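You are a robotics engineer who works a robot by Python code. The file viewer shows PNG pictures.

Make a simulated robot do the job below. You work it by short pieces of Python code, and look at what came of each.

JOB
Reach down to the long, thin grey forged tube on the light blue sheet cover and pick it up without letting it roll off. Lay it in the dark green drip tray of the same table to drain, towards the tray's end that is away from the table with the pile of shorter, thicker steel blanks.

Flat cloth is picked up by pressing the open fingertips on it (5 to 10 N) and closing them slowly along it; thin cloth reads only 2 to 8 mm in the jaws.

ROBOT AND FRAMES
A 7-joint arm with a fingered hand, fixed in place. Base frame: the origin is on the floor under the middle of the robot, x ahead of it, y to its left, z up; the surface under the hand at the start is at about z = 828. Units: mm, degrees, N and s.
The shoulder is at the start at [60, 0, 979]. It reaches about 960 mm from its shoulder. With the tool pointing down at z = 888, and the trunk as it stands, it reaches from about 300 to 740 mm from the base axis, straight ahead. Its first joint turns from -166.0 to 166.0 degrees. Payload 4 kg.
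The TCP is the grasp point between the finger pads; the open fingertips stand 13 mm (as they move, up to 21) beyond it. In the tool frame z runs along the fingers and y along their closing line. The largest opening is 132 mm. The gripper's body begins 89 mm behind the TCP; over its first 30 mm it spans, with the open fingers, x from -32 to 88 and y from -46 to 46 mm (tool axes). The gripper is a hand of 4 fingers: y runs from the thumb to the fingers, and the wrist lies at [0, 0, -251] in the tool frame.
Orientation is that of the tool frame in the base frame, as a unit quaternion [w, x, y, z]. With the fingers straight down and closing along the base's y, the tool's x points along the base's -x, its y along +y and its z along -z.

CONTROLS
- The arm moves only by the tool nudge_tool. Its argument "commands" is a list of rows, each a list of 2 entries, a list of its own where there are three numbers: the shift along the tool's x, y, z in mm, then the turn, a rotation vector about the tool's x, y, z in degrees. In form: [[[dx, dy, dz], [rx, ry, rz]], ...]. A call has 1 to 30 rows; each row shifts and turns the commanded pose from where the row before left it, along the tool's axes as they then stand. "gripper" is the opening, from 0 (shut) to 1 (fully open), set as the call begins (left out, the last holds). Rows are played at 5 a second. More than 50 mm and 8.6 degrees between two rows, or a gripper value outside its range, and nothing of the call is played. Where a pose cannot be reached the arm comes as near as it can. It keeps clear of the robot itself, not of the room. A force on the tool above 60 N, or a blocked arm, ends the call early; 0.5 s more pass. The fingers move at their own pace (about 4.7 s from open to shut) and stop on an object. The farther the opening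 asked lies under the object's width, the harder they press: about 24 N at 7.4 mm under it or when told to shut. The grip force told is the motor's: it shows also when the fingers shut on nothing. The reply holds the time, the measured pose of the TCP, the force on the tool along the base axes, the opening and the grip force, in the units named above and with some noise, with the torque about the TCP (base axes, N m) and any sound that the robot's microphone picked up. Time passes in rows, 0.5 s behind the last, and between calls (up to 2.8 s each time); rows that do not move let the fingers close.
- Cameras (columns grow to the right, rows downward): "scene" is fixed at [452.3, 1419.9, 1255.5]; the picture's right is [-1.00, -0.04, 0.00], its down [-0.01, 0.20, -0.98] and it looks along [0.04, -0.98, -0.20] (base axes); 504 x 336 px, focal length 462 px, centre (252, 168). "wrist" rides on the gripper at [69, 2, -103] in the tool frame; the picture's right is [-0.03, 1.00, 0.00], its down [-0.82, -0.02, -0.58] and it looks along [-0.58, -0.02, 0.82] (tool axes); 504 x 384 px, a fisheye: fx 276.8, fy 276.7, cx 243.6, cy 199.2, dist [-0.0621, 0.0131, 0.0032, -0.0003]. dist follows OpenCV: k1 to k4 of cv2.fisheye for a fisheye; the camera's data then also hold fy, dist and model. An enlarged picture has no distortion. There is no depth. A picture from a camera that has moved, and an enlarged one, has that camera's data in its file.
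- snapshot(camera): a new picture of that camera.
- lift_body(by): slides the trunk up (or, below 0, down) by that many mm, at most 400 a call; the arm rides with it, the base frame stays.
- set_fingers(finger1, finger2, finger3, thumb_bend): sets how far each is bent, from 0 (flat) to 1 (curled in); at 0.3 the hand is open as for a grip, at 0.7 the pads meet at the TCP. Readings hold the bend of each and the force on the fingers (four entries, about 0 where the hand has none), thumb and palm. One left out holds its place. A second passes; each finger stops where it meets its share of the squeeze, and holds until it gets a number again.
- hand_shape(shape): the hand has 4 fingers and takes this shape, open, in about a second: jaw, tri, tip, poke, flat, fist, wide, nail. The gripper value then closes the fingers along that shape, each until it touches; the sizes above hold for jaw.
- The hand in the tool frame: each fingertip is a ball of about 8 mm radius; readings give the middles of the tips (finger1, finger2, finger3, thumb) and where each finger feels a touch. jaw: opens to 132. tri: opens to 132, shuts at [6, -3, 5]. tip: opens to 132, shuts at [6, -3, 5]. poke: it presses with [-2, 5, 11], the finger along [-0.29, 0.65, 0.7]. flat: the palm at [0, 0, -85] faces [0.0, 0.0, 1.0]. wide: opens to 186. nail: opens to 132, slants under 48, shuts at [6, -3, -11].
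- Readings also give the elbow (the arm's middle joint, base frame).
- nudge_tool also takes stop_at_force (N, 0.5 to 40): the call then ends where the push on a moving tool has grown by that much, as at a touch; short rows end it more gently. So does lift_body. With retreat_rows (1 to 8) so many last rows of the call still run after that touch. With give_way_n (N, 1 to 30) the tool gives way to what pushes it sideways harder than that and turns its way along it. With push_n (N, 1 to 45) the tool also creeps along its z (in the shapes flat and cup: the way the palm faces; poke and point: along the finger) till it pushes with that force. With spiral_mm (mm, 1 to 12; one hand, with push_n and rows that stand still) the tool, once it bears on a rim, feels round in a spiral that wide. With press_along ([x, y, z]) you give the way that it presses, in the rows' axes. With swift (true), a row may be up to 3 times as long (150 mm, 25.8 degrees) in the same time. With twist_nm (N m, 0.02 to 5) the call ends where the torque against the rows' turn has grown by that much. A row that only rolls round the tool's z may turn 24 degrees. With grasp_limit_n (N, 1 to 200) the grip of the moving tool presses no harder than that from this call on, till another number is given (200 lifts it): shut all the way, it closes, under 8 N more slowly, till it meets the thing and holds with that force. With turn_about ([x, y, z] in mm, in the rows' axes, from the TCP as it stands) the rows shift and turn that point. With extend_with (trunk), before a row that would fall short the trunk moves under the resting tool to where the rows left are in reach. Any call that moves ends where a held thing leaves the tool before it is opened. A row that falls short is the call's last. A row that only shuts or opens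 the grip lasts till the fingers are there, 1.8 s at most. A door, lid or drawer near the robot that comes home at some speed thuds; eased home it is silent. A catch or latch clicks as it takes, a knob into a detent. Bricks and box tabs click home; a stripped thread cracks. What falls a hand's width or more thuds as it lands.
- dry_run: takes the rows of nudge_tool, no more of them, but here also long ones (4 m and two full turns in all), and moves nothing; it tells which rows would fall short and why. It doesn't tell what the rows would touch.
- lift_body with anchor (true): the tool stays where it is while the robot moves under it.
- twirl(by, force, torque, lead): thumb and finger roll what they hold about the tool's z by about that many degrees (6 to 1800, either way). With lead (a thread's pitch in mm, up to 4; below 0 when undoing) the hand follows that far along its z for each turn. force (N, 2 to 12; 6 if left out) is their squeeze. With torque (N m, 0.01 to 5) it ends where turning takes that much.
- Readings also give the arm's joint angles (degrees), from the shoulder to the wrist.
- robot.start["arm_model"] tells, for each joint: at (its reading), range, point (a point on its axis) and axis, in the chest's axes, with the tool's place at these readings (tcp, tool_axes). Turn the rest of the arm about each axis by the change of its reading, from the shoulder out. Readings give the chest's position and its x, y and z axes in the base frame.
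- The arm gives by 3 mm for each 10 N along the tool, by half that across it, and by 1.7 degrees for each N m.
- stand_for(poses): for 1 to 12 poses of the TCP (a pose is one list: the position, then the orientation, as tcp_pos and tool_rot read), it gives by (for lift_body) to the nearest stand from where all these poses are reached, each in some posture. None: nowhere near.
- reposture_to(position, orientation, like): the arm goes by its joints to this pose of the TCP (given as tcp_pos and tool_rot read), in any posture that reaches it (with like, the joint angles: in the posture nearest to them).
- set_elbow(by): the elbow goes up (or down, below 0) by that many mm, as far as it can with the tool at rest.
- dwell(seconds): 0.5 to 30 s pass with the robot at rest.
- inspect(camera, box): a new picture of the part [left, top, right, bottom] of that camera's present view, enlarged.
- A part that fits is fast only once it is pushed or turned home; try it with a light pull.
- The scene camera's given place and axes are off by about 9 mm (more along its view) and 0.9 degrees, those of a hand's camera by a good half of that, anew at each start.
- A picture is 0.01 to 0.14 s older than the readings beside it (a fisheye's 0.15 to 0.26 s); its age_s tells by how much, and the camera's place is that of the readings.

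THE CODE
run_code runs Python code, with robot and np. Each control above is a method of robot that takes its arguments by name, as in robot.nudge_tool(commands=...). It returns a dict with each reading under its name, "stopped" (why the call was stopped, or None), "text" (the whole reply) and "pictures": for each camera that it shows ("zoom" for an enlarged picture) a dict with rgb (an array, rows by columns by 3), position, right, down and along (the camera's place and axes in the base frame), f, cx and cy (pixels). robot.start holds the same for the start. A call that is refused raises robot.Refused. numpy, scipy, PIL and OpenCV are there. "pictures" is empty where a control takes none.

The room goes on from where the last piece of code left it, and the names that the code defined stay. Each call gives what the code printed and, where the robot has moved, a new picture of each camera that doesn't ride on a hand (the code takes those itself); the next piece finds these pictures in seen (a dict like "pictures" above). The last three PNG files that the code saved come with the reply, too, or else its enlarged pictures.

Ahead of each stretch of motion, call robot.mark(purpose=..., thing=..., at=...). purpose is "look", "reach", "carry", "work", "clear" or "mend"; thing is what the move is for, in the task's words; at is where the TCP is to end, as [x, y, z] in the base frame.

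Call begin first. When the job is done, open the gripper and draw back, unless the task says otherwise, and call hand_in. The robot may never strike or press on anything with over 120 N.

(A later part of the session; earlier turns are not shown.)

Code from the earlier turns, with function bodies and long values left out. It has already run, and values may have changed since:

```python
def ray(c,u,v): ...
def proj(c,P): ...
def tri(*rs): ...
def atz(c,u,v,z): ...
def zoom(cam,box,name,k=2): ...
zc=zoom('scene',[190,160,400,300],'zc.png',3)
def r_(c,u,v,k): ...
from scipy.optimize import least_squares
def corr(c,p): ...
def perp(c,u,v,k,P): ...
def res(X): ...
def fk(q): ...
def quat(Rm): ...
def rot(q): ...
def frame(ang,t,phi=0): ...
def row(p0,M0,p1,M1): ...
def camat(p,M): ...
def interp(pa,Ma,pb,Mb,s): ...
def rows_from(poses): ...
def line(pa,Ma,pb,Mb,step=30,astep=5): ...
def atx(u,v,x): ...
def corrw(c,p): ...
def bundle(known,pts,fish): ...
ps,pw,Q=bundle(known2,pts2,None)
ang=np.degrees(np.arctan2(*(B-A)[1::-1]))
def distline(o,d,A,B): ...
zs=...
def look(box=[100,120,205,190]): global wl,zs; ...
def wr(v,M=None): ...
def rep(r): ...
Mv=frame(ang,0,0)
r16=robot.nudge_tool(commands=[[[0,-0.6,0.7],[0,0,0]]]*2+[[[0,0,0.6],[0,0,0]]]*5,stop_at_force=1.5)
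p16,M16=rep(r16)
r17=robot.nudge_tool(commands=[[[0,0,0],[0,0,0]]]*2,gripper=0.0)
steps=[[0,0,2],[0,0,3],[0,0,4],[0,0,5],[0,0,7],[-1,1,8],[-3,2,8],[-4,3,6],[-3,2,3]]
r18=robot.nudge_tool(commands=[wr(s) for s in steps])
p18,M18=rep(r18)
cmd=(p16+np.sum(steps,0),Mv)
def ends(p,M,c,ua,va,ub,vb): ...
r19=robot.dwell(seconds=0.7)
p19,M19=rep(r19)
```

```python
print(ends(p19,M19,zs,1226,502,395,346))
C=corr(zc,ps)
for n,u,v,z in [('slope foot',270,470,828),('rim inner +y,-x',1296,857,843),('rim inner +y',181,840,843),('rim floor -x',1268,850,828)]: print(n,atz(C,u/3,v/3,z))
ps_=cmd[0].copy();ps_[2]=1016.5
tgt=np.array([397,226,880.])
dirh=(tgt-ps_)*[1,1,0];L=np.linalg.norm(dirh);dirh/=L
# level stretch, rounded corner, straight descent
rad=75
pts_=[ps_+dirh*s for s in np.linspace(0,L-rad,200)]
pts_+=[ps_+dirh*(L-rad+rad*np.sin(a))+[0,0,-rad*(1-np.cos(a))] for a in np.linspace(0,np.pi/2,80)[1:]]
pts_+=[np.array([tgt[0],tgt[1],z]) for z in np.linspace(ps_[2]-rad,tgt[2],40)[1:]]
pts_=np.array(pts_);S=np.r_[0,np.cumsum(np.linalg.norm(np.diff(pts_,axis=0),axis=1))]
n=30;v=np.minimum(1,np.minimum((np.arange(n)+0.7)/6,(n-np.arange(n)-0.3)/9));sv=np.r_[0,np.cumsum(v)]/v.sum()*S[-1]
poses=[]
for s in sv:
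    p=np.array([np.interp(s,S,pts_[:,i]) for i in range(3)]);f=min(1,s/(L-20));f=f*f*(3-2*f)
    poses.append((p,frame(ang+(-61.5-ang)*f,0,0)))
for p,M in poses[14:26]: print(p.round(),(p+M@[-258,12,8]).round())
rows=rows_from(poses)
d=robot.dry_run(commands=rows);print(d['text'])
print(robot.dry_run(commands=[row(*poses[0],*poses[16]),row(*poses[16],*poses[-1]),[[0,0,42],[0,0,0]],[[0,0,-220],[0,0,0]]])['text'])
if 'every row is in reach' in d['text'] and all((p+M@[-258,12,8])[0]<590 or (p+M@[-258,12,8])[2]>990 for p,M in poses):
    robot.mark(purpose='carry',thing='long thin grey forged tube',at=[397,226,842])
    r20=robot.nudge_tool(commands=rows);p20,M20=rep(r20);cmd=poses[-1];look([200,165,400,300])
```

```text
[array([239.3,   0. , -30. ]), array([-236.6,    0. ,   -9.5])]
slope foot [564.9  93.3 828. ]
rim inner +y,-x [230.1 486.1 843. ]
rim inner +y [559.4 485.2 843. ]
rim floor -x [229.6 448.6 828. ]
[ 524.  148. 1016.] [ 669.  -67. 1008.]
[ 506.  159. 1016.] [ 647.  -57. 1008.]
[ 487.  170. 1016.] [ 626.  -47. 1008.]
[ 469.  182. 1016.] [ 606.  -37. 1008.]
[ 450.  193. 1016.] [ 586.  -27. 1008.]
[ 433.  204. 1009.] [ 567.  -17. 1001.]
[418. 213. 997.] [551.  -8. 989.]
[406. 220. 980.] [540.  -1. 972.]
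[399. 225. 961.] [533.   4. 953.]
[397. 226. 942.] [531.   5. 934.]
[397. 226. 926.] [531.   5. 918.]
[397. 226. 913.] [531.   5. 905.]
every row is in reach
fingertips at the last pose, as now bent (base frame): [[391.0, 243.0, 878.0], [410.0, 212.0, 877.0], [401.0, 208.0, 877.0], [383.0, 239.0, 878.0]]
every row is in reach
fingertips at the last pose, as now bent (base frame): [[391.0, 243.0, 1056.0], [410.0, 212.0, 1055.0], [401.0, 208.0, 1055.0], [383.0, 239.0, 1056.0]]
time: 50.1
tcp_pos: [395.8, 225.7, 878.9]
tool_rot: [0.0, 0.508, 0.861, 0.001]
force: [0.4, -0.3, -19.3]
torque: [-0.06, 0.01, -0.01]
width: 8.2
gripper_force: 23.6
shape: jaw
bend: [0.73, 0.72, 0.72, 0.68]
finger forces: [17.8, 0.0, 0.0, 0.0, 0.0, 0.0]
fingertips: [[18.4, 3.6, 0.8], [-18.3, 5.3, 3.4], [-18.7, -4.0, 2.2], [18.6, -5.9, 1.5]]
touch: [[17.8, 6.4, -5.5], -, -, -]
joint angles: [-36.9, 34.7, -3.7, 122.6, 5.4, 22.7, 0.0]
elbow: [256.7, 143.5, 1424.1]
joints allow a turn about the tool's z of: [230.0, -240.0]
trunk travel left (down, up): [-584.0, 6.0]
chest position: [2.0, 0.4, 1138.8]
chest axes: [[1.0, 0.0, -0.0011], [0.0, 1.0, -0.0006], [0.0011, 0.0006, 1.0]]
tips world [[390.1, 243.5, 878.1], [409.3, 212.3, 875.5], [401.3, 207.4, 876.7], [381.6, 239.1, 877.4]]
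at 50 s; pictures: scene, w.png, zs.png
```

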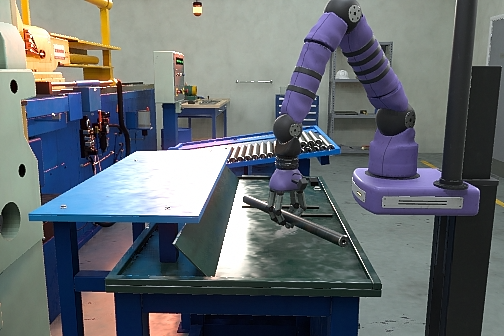

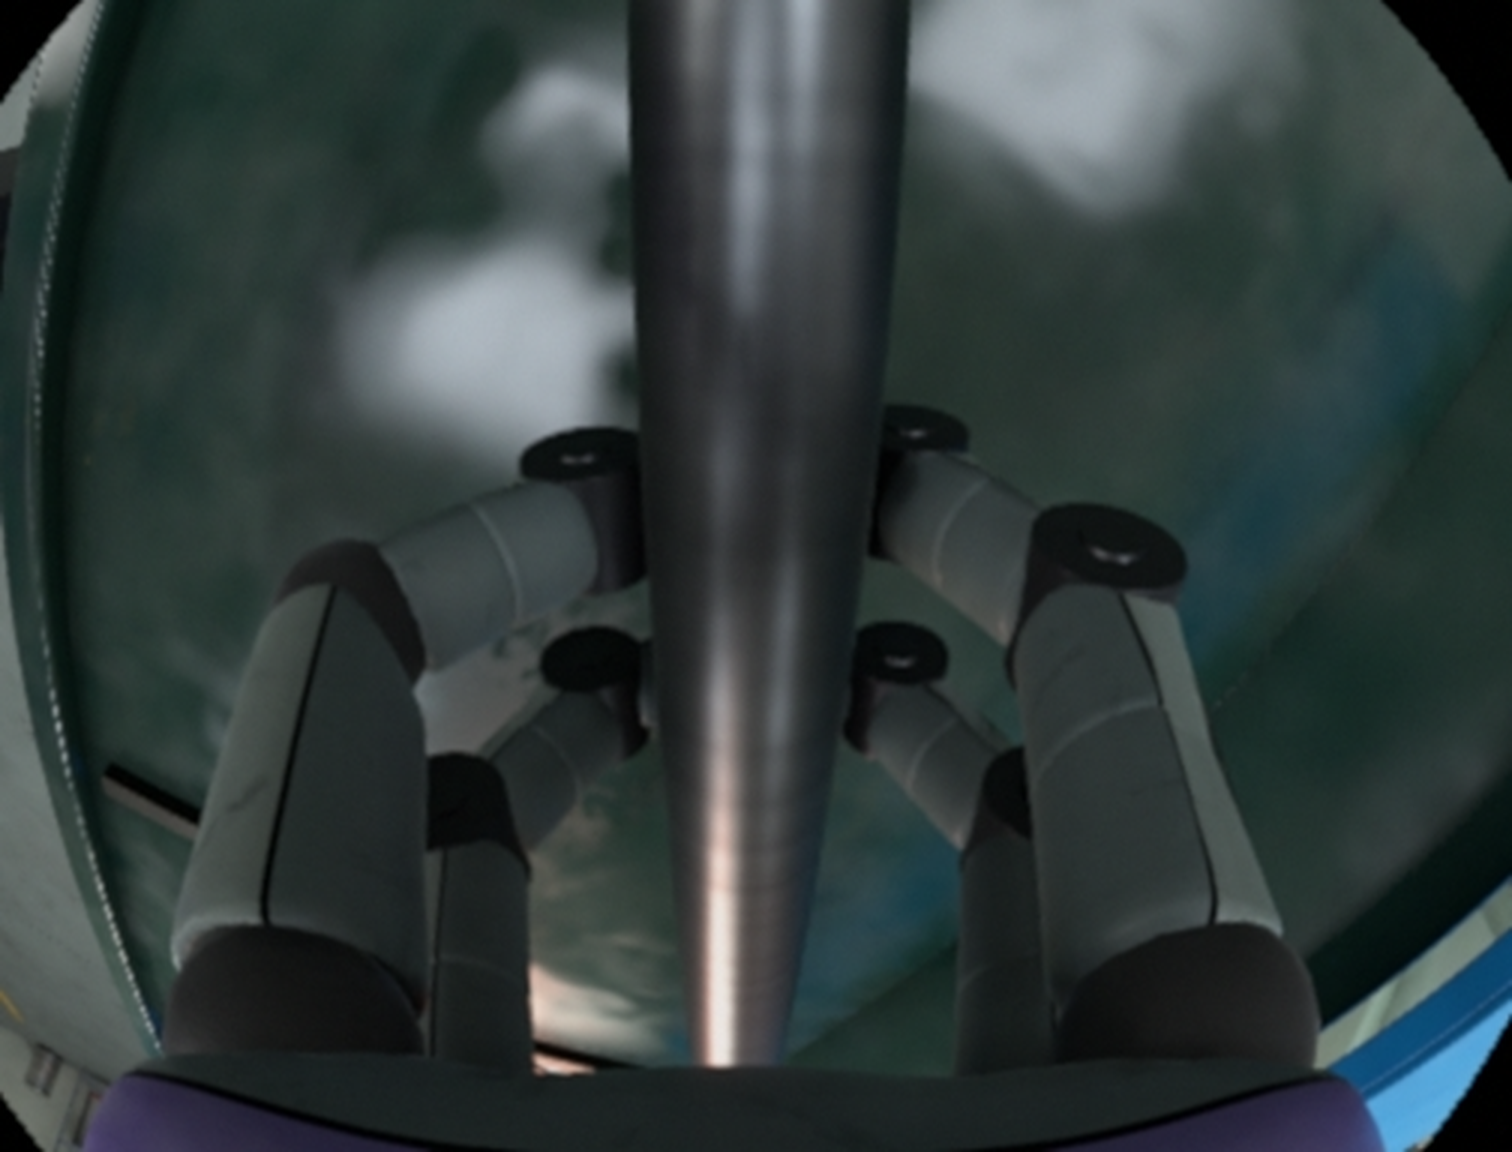

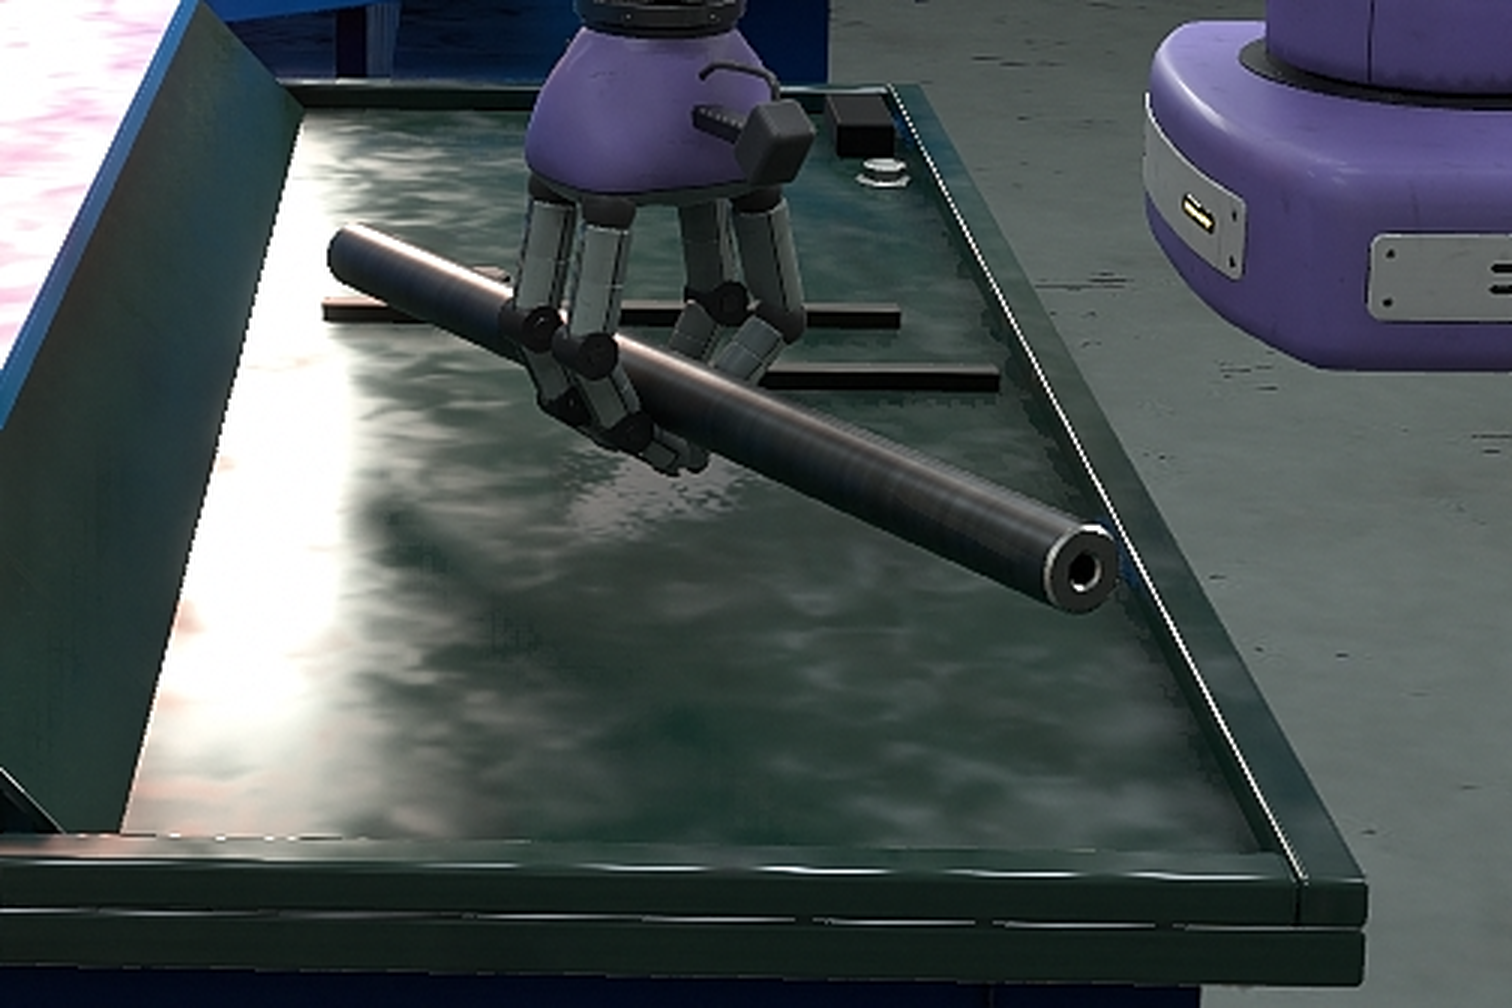

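```python
Cs=corr(zs,ps);oa,da=ray(Cs,1083/3,569/3);ob,db=ray(Cs,357/3,254/3)
def rr(x):
    a=oa+da*x[0];b=ob+db*x[1];m=M20.T@((a+b)/2-p20);return [np.linalg.norm(a-b)-505,(m[0]-2)/2,m[1]-2.5,(m[2]+19)/3]
x=least_squares(rr,[1000,1400]).x;a=oa+da*x[0];b=ob+db*x[1];print(a.round(),b.round(),np.round(rr(x),1))
if a[1]<466 and a[0]>255 and b[0]<540:
    Mg=cmd[1]
    r21=robot.nudge_tool(commands=[wr([0,0,-z]) for z in[3,5,5,5,5,4.5,3.5,2.5,1.7,1.2]],stop_at_force=3);p21,M21=rep(r21);look([200,165,400,300])
```

```text
[283. 453. 915.] [512.   4. 885.] [-0.  -0.2  0.  -0.7]
time: 52.5
tcp_pos: [397.3, 226.3, 842.6]
tool_rot: [0.0, 0.508, 0.861, 0.001]
force: [-0.8, 1.3, -20.2]
torque: [-0.07, 0.02, 0.01]
width: 8.2
gripper_force: 23.5
shape: jaw
bend: [0.73, 0.72, 0.72, 0.68]
finger forces: [17.8, 0.0, 0.0, 0.0, 0.1, 0.0]
fingertips: [[18.4, 3.6, 0.8], [-18.5, 5.9, 1.7], [-18.7, -4.0, 2.2], [18.6, -5.9, 1.5]]
touch: [[18.2, 6.0, -5.3], -, -, -]
joint angles: [-36.2, 40.1, -2.8, 122.2, 5.8, 17.7, -0.4]
elbow: [277.1, 157.4, 1399.3]
joints allow a turn about the tool's z of: [230.0, -240.0]
trunk travel left (down, up): [-584.0, 6.0]
chest position: [1.9, 0.5, 1138.8]
chest axes: [[1.0, 0.0, -0.0009], [0.0, 1.0, -0.0006], [0.0009, 0.0006, 1.0]]
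tips world [[391.6, 244.1, 841.8], [411.4, 213.0, 840.9], [402.8, 208.0, 840.4], [383.1, 239.7, 841.1]]
at 52 s; pictures: scene, w.png, zs.png
```

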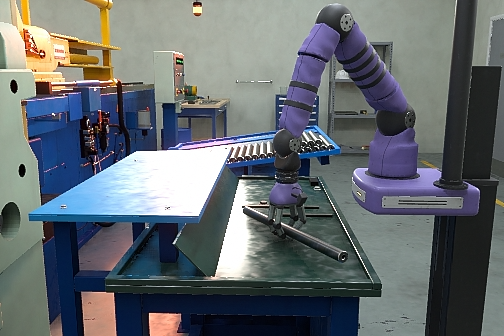

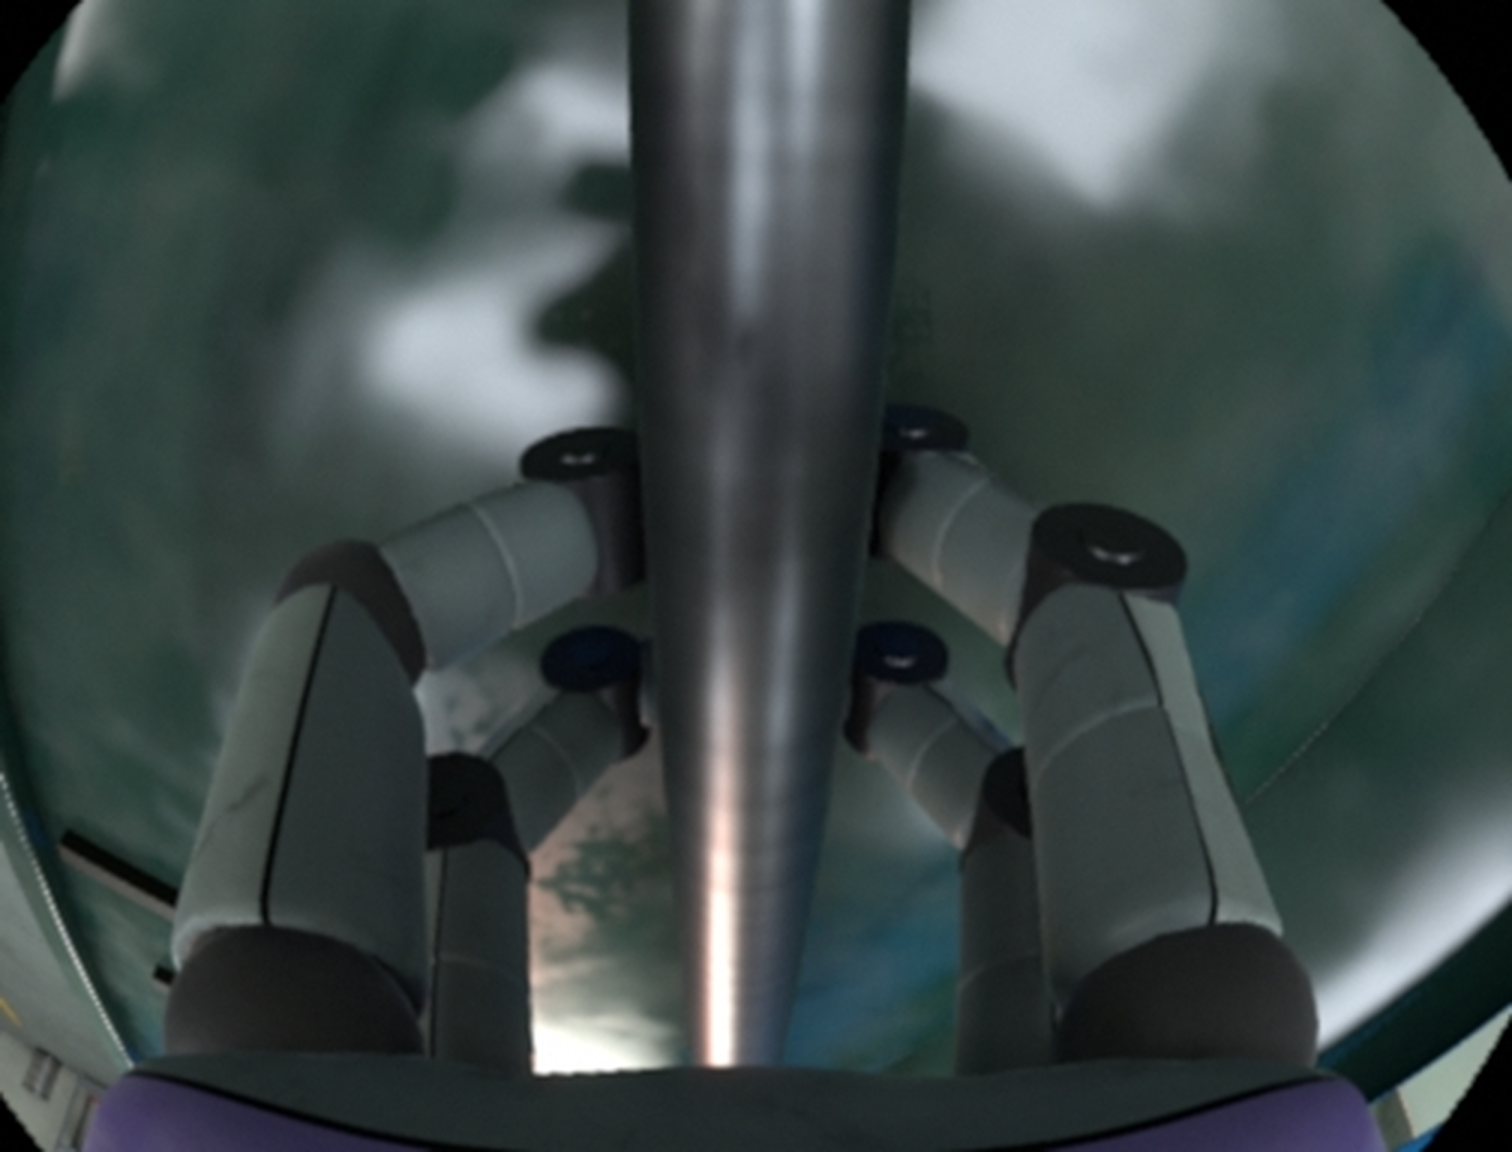

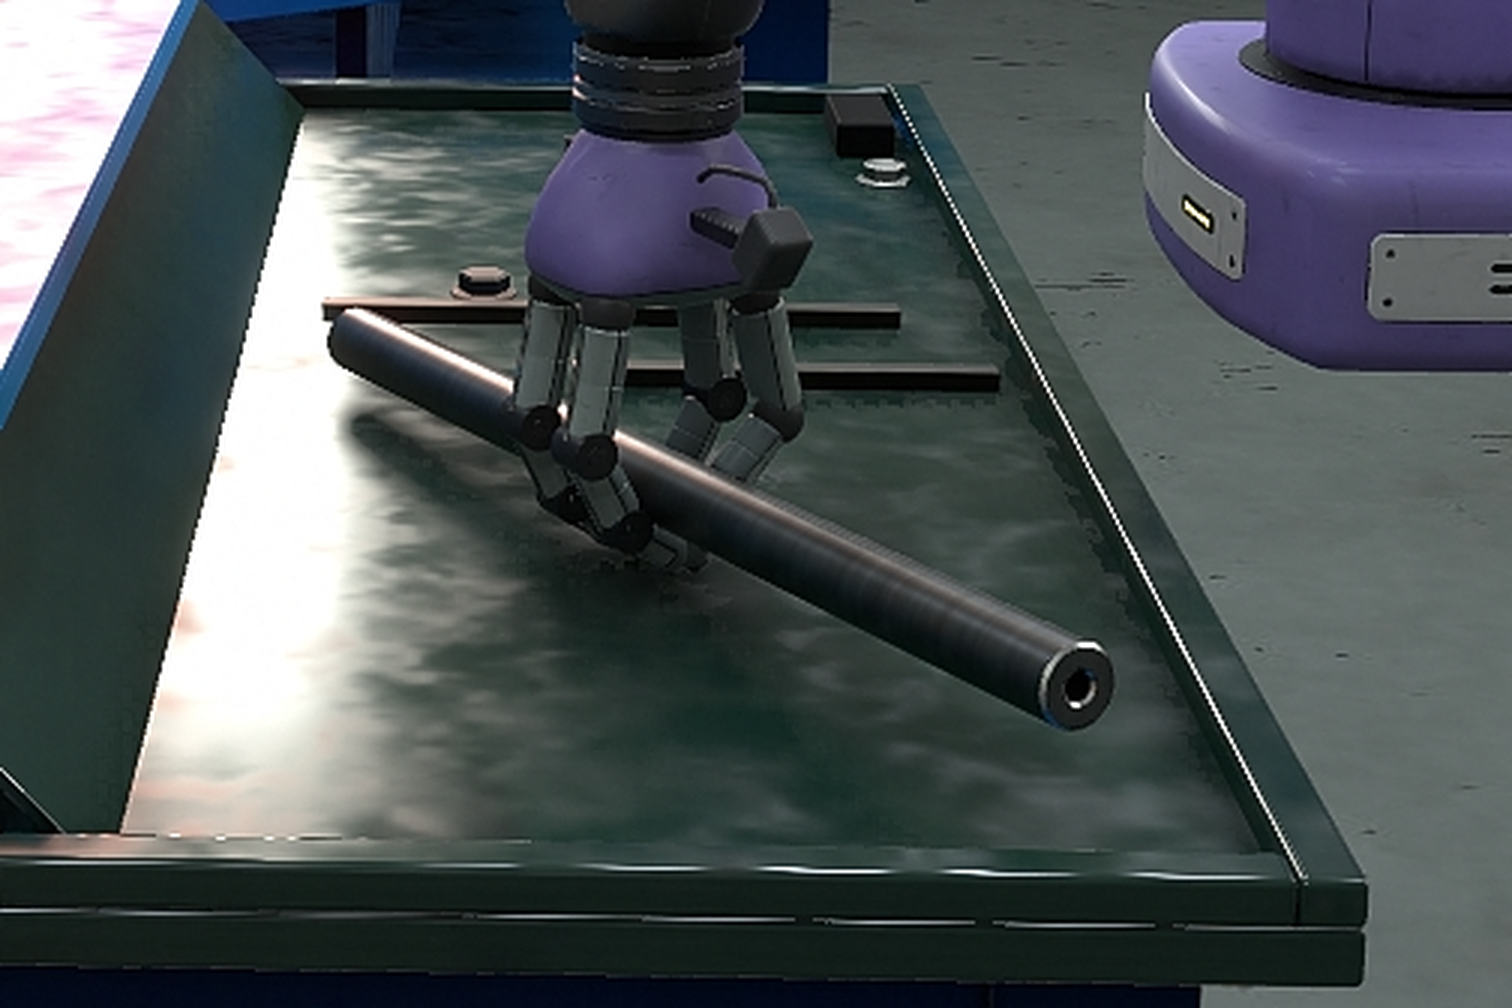

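```python
r22=robot.nudge_tool(commands=[[[0,0,0.15],[0,0,0]]]*7,gripper=0.27);p22,M22=rep(r22);look([200,165,400,300])
```

```text
time: 56.0
tcp_pos: [396.4, 224.1, 842.1]
tool_rot: [0.001, 0.511, 0.859, 0.001]
force: [1.0, 1.0, 2.4]
torque: [-0.03, 0.01, -0.02]
width: 35.9
gripper_force: 0.0
shape: jaw
bend: [0.59, 0.59, 0.59, 0.59]
finger forces: [0.7, 0.1, 1.2, 0.0, 0.0, 0.0]
fingertips: [[18.2, 26.2, 4.9], [-17.9, 26.1, 4.4], [-18.0, -25.9, 4.9], [17.9, -26.0, 4.8]]
touch: [[18.8, 25.4, 13.9], -, [-18.2, -27.0, 13.7], -]
joint angles: [-36.3, 40.3, -2.9, 121.9, 5.9, 17.8, -0.1]
elbow: [275.3, 155.9, 1394.5]
joints allow a turn about the tool's z of: [230.0, -240.0]
trunk travel left (down, up): [-584.0, 6.0]
chest position: [0.3, -0.0, 1140.1]
chest axes: [[1.0, 0.0, 0.0], [0.0, 1.0, 0.0], [0.0, 0.0, 1.0]]
tips world [[410.8, 252.6, 837.3], [427.9, 220.8, 837.8], [382.2, 195.9, 837.1], [365.0, 227.4, 837.2]]
at 56 s; pictures: scene, w.png, zs.png
```

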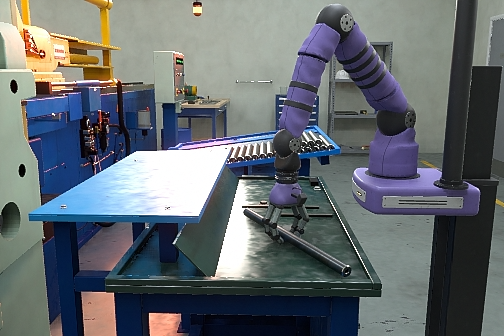

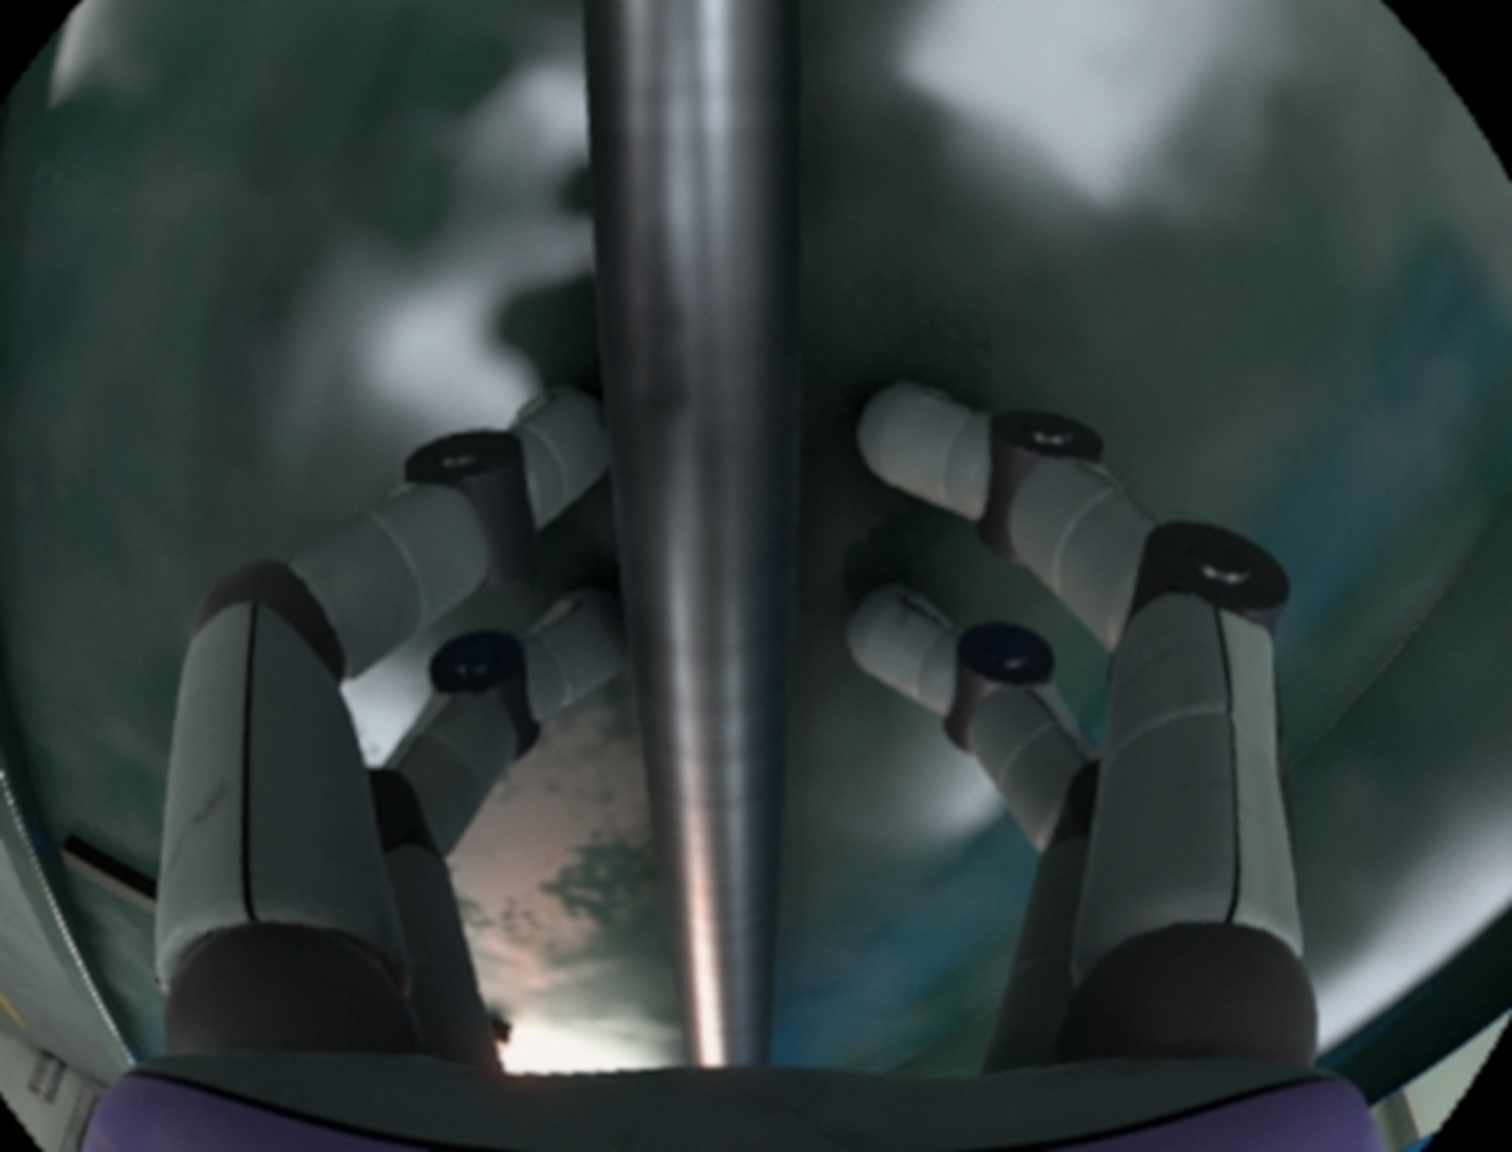

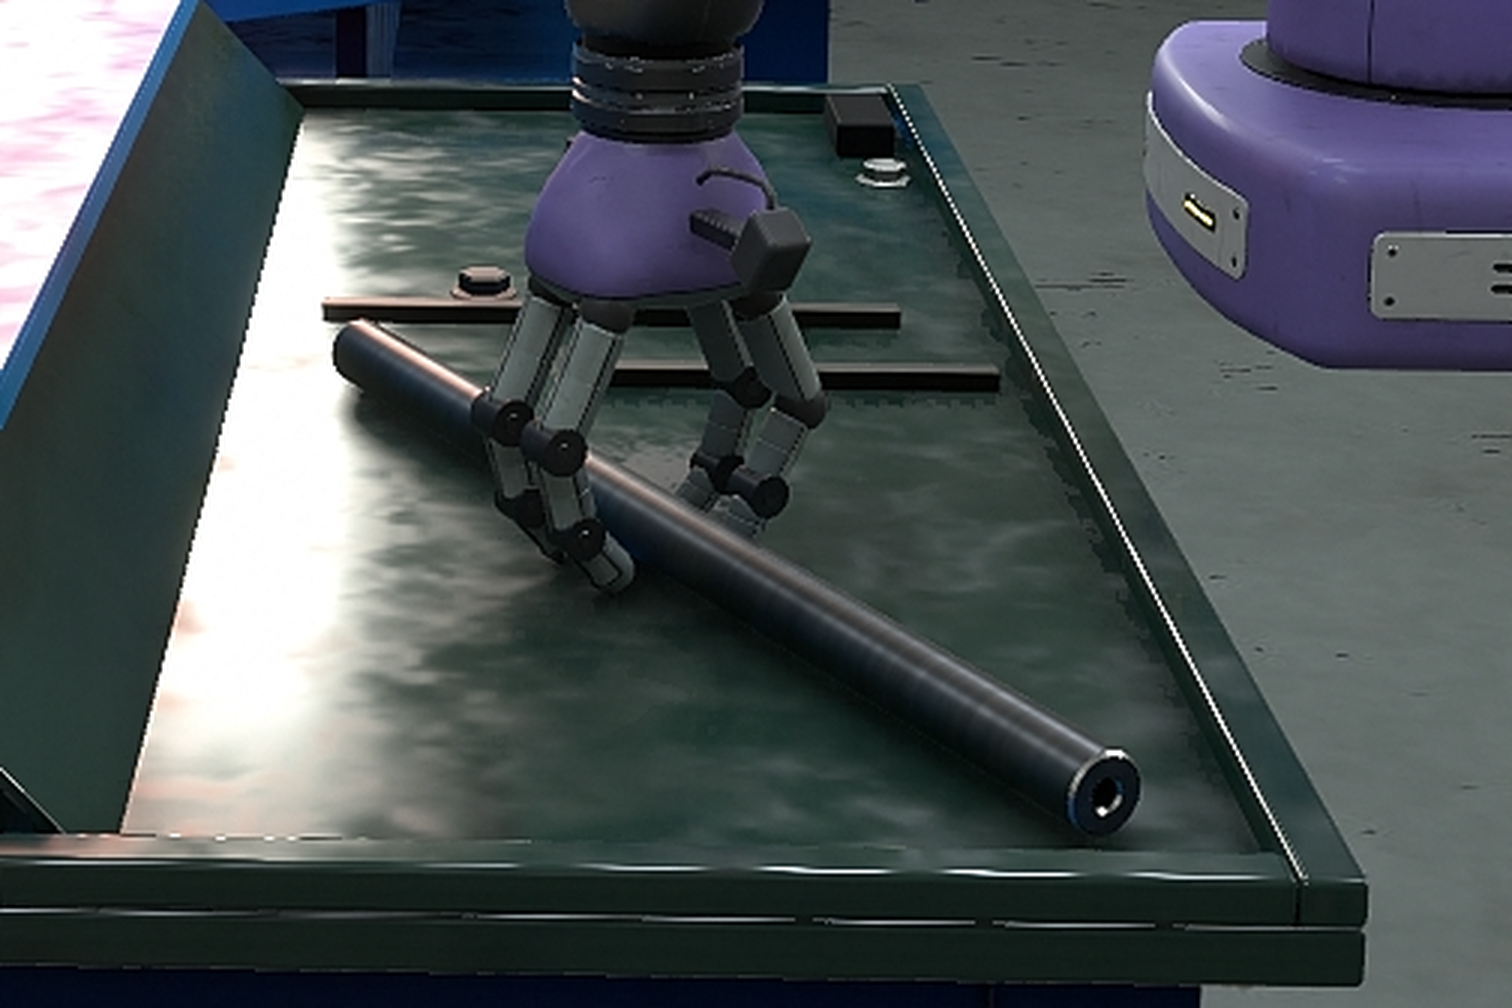

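```python
robot.mark(purpose='clear',thing='long thin grey forged tube',at=[394,223,1050])
rows=[[[0,-1,-1],[0,0,0]]]*3+[[[0,0,-z],[0,0,0]] for z in[3,6,10,15,20,25,28,28,26,21,15,8]]
r23=robot.nudge_tool(commands=rows,gripper=1.0);p23,M23=rep(r23);look([200,165,400,300])
```

```text
time: 59.3
tcp_pos: [393.4, 222.5, 1049.8]
tool_rot: [0.001, 0.511, 0.859, 0.001]
force: [-0.4, -0.5, 0.0]
torque: [0.02, 0.02, -0.01]
width: 131.6
gripper_force: 0.1
shape: jaw
bend: [0.3, 0.3, 0.3, 0.3]
finger forces: [0.1, 0.0, 0.0, 0.0, 0.1, 0.1]
fingertips: [[18.4, 74.5, 5.1], [-18.3, 74.1, 6.8], [-18.0, -74.1, 4.8], [17.8, -74.6, 4.7]]
joint angles: [-38.7, 14.1, -5.6, 116.7, 1.7, 49.3, 3.7]
elbow: [164.5, 74.8, 1485.9]
joints allow a turn about the tool's z of: [230.0, -240.0]
trunk travel left (down, up): [-584.0, 6.0]
chest position: [0.5, 0.1, 1140.0]
chest axes: [[1.0, 0.0, -0.0002], [0.0, 1.0, -0.0001], [0.0002, 0.0001, 1.0]]
tips world [[450.1, 274.2, 1044.9], [467.3, 241.8, 1043.2], [336.9, 171.3, 1044.8], [319.4, 202.5, 1044.9]]
at 59 s; pictures: scene, w.png, zs.png
```

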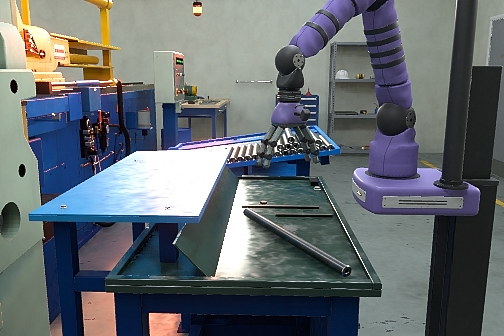

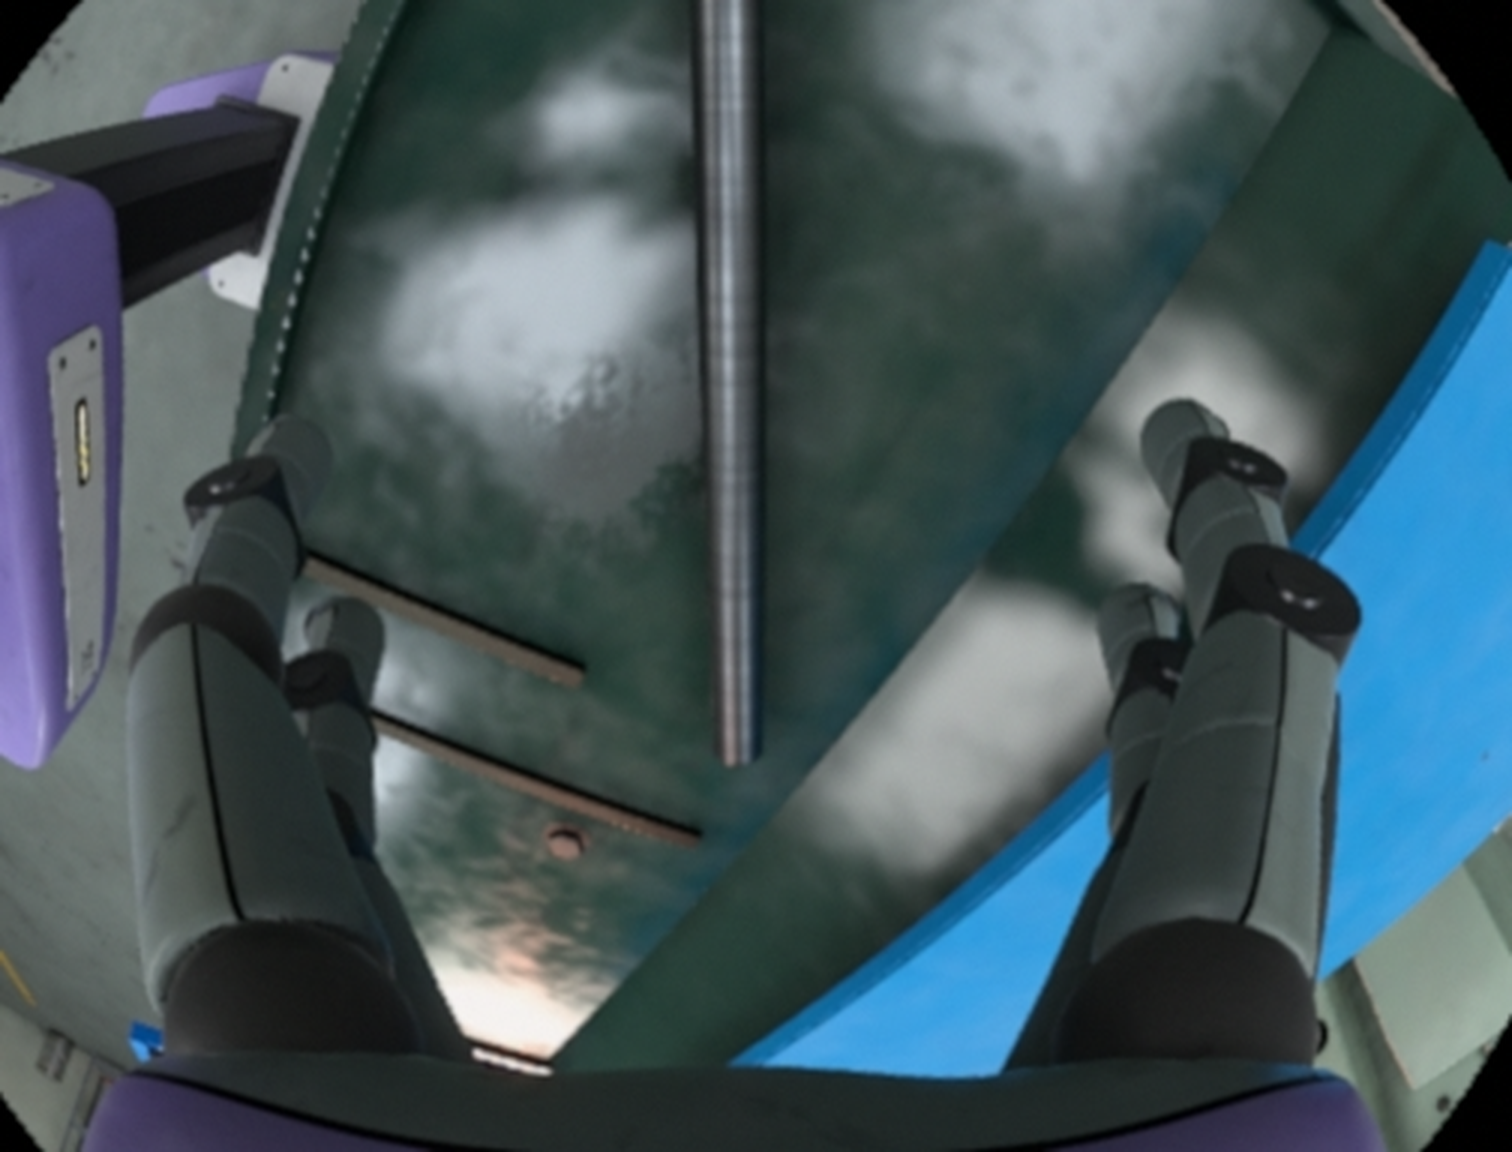

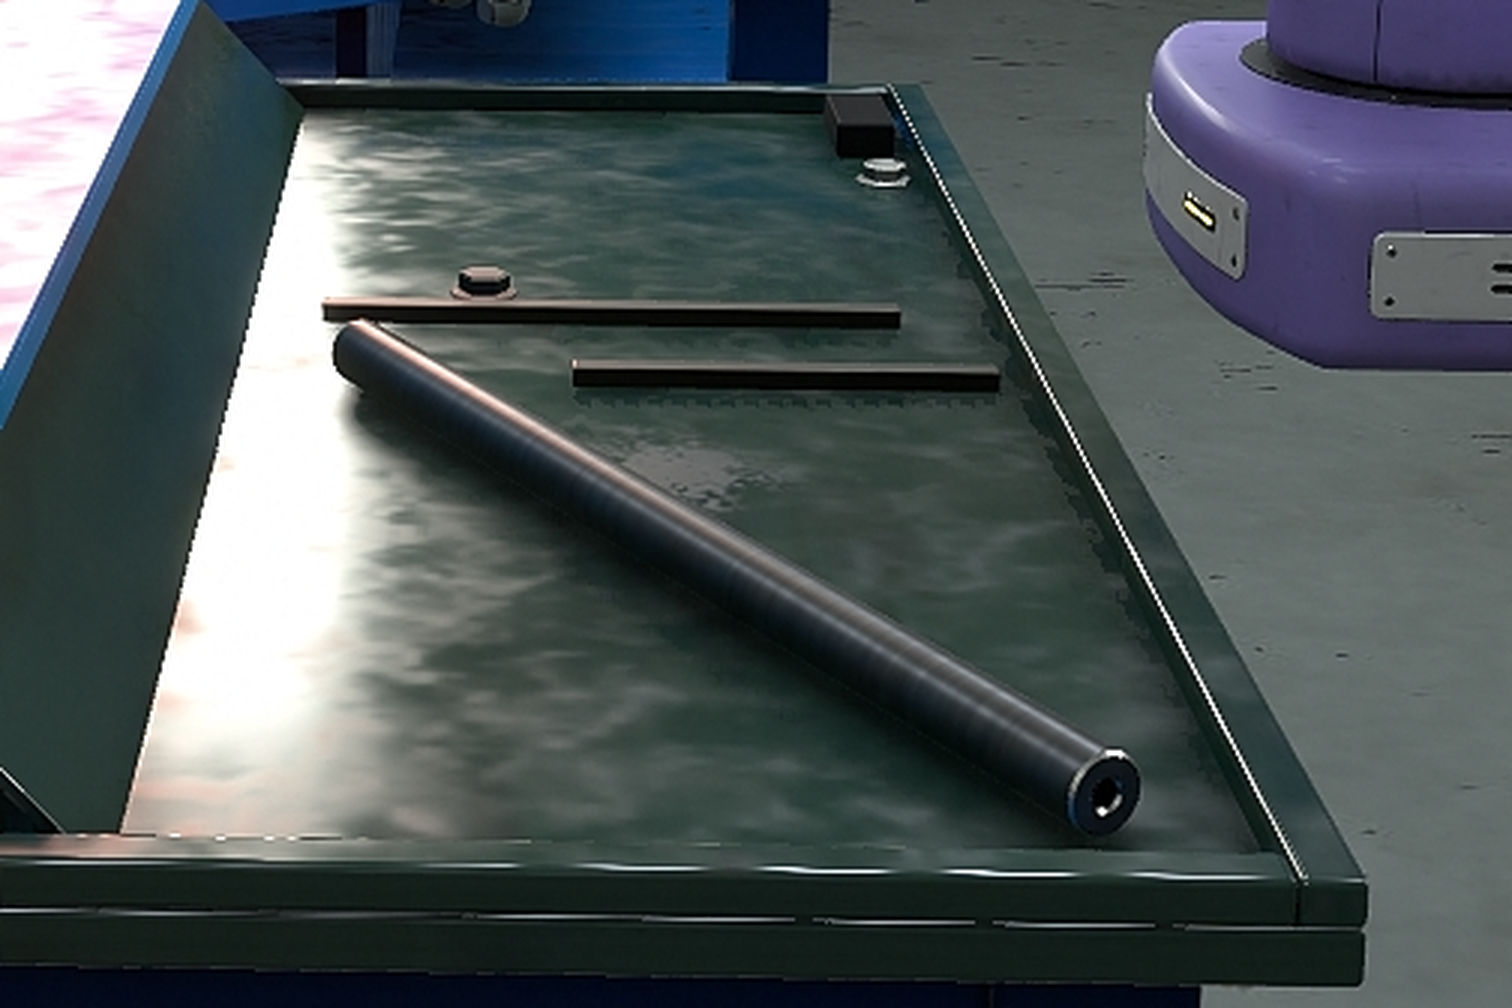

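Request:
hand_in()

```text
Handed in.
```

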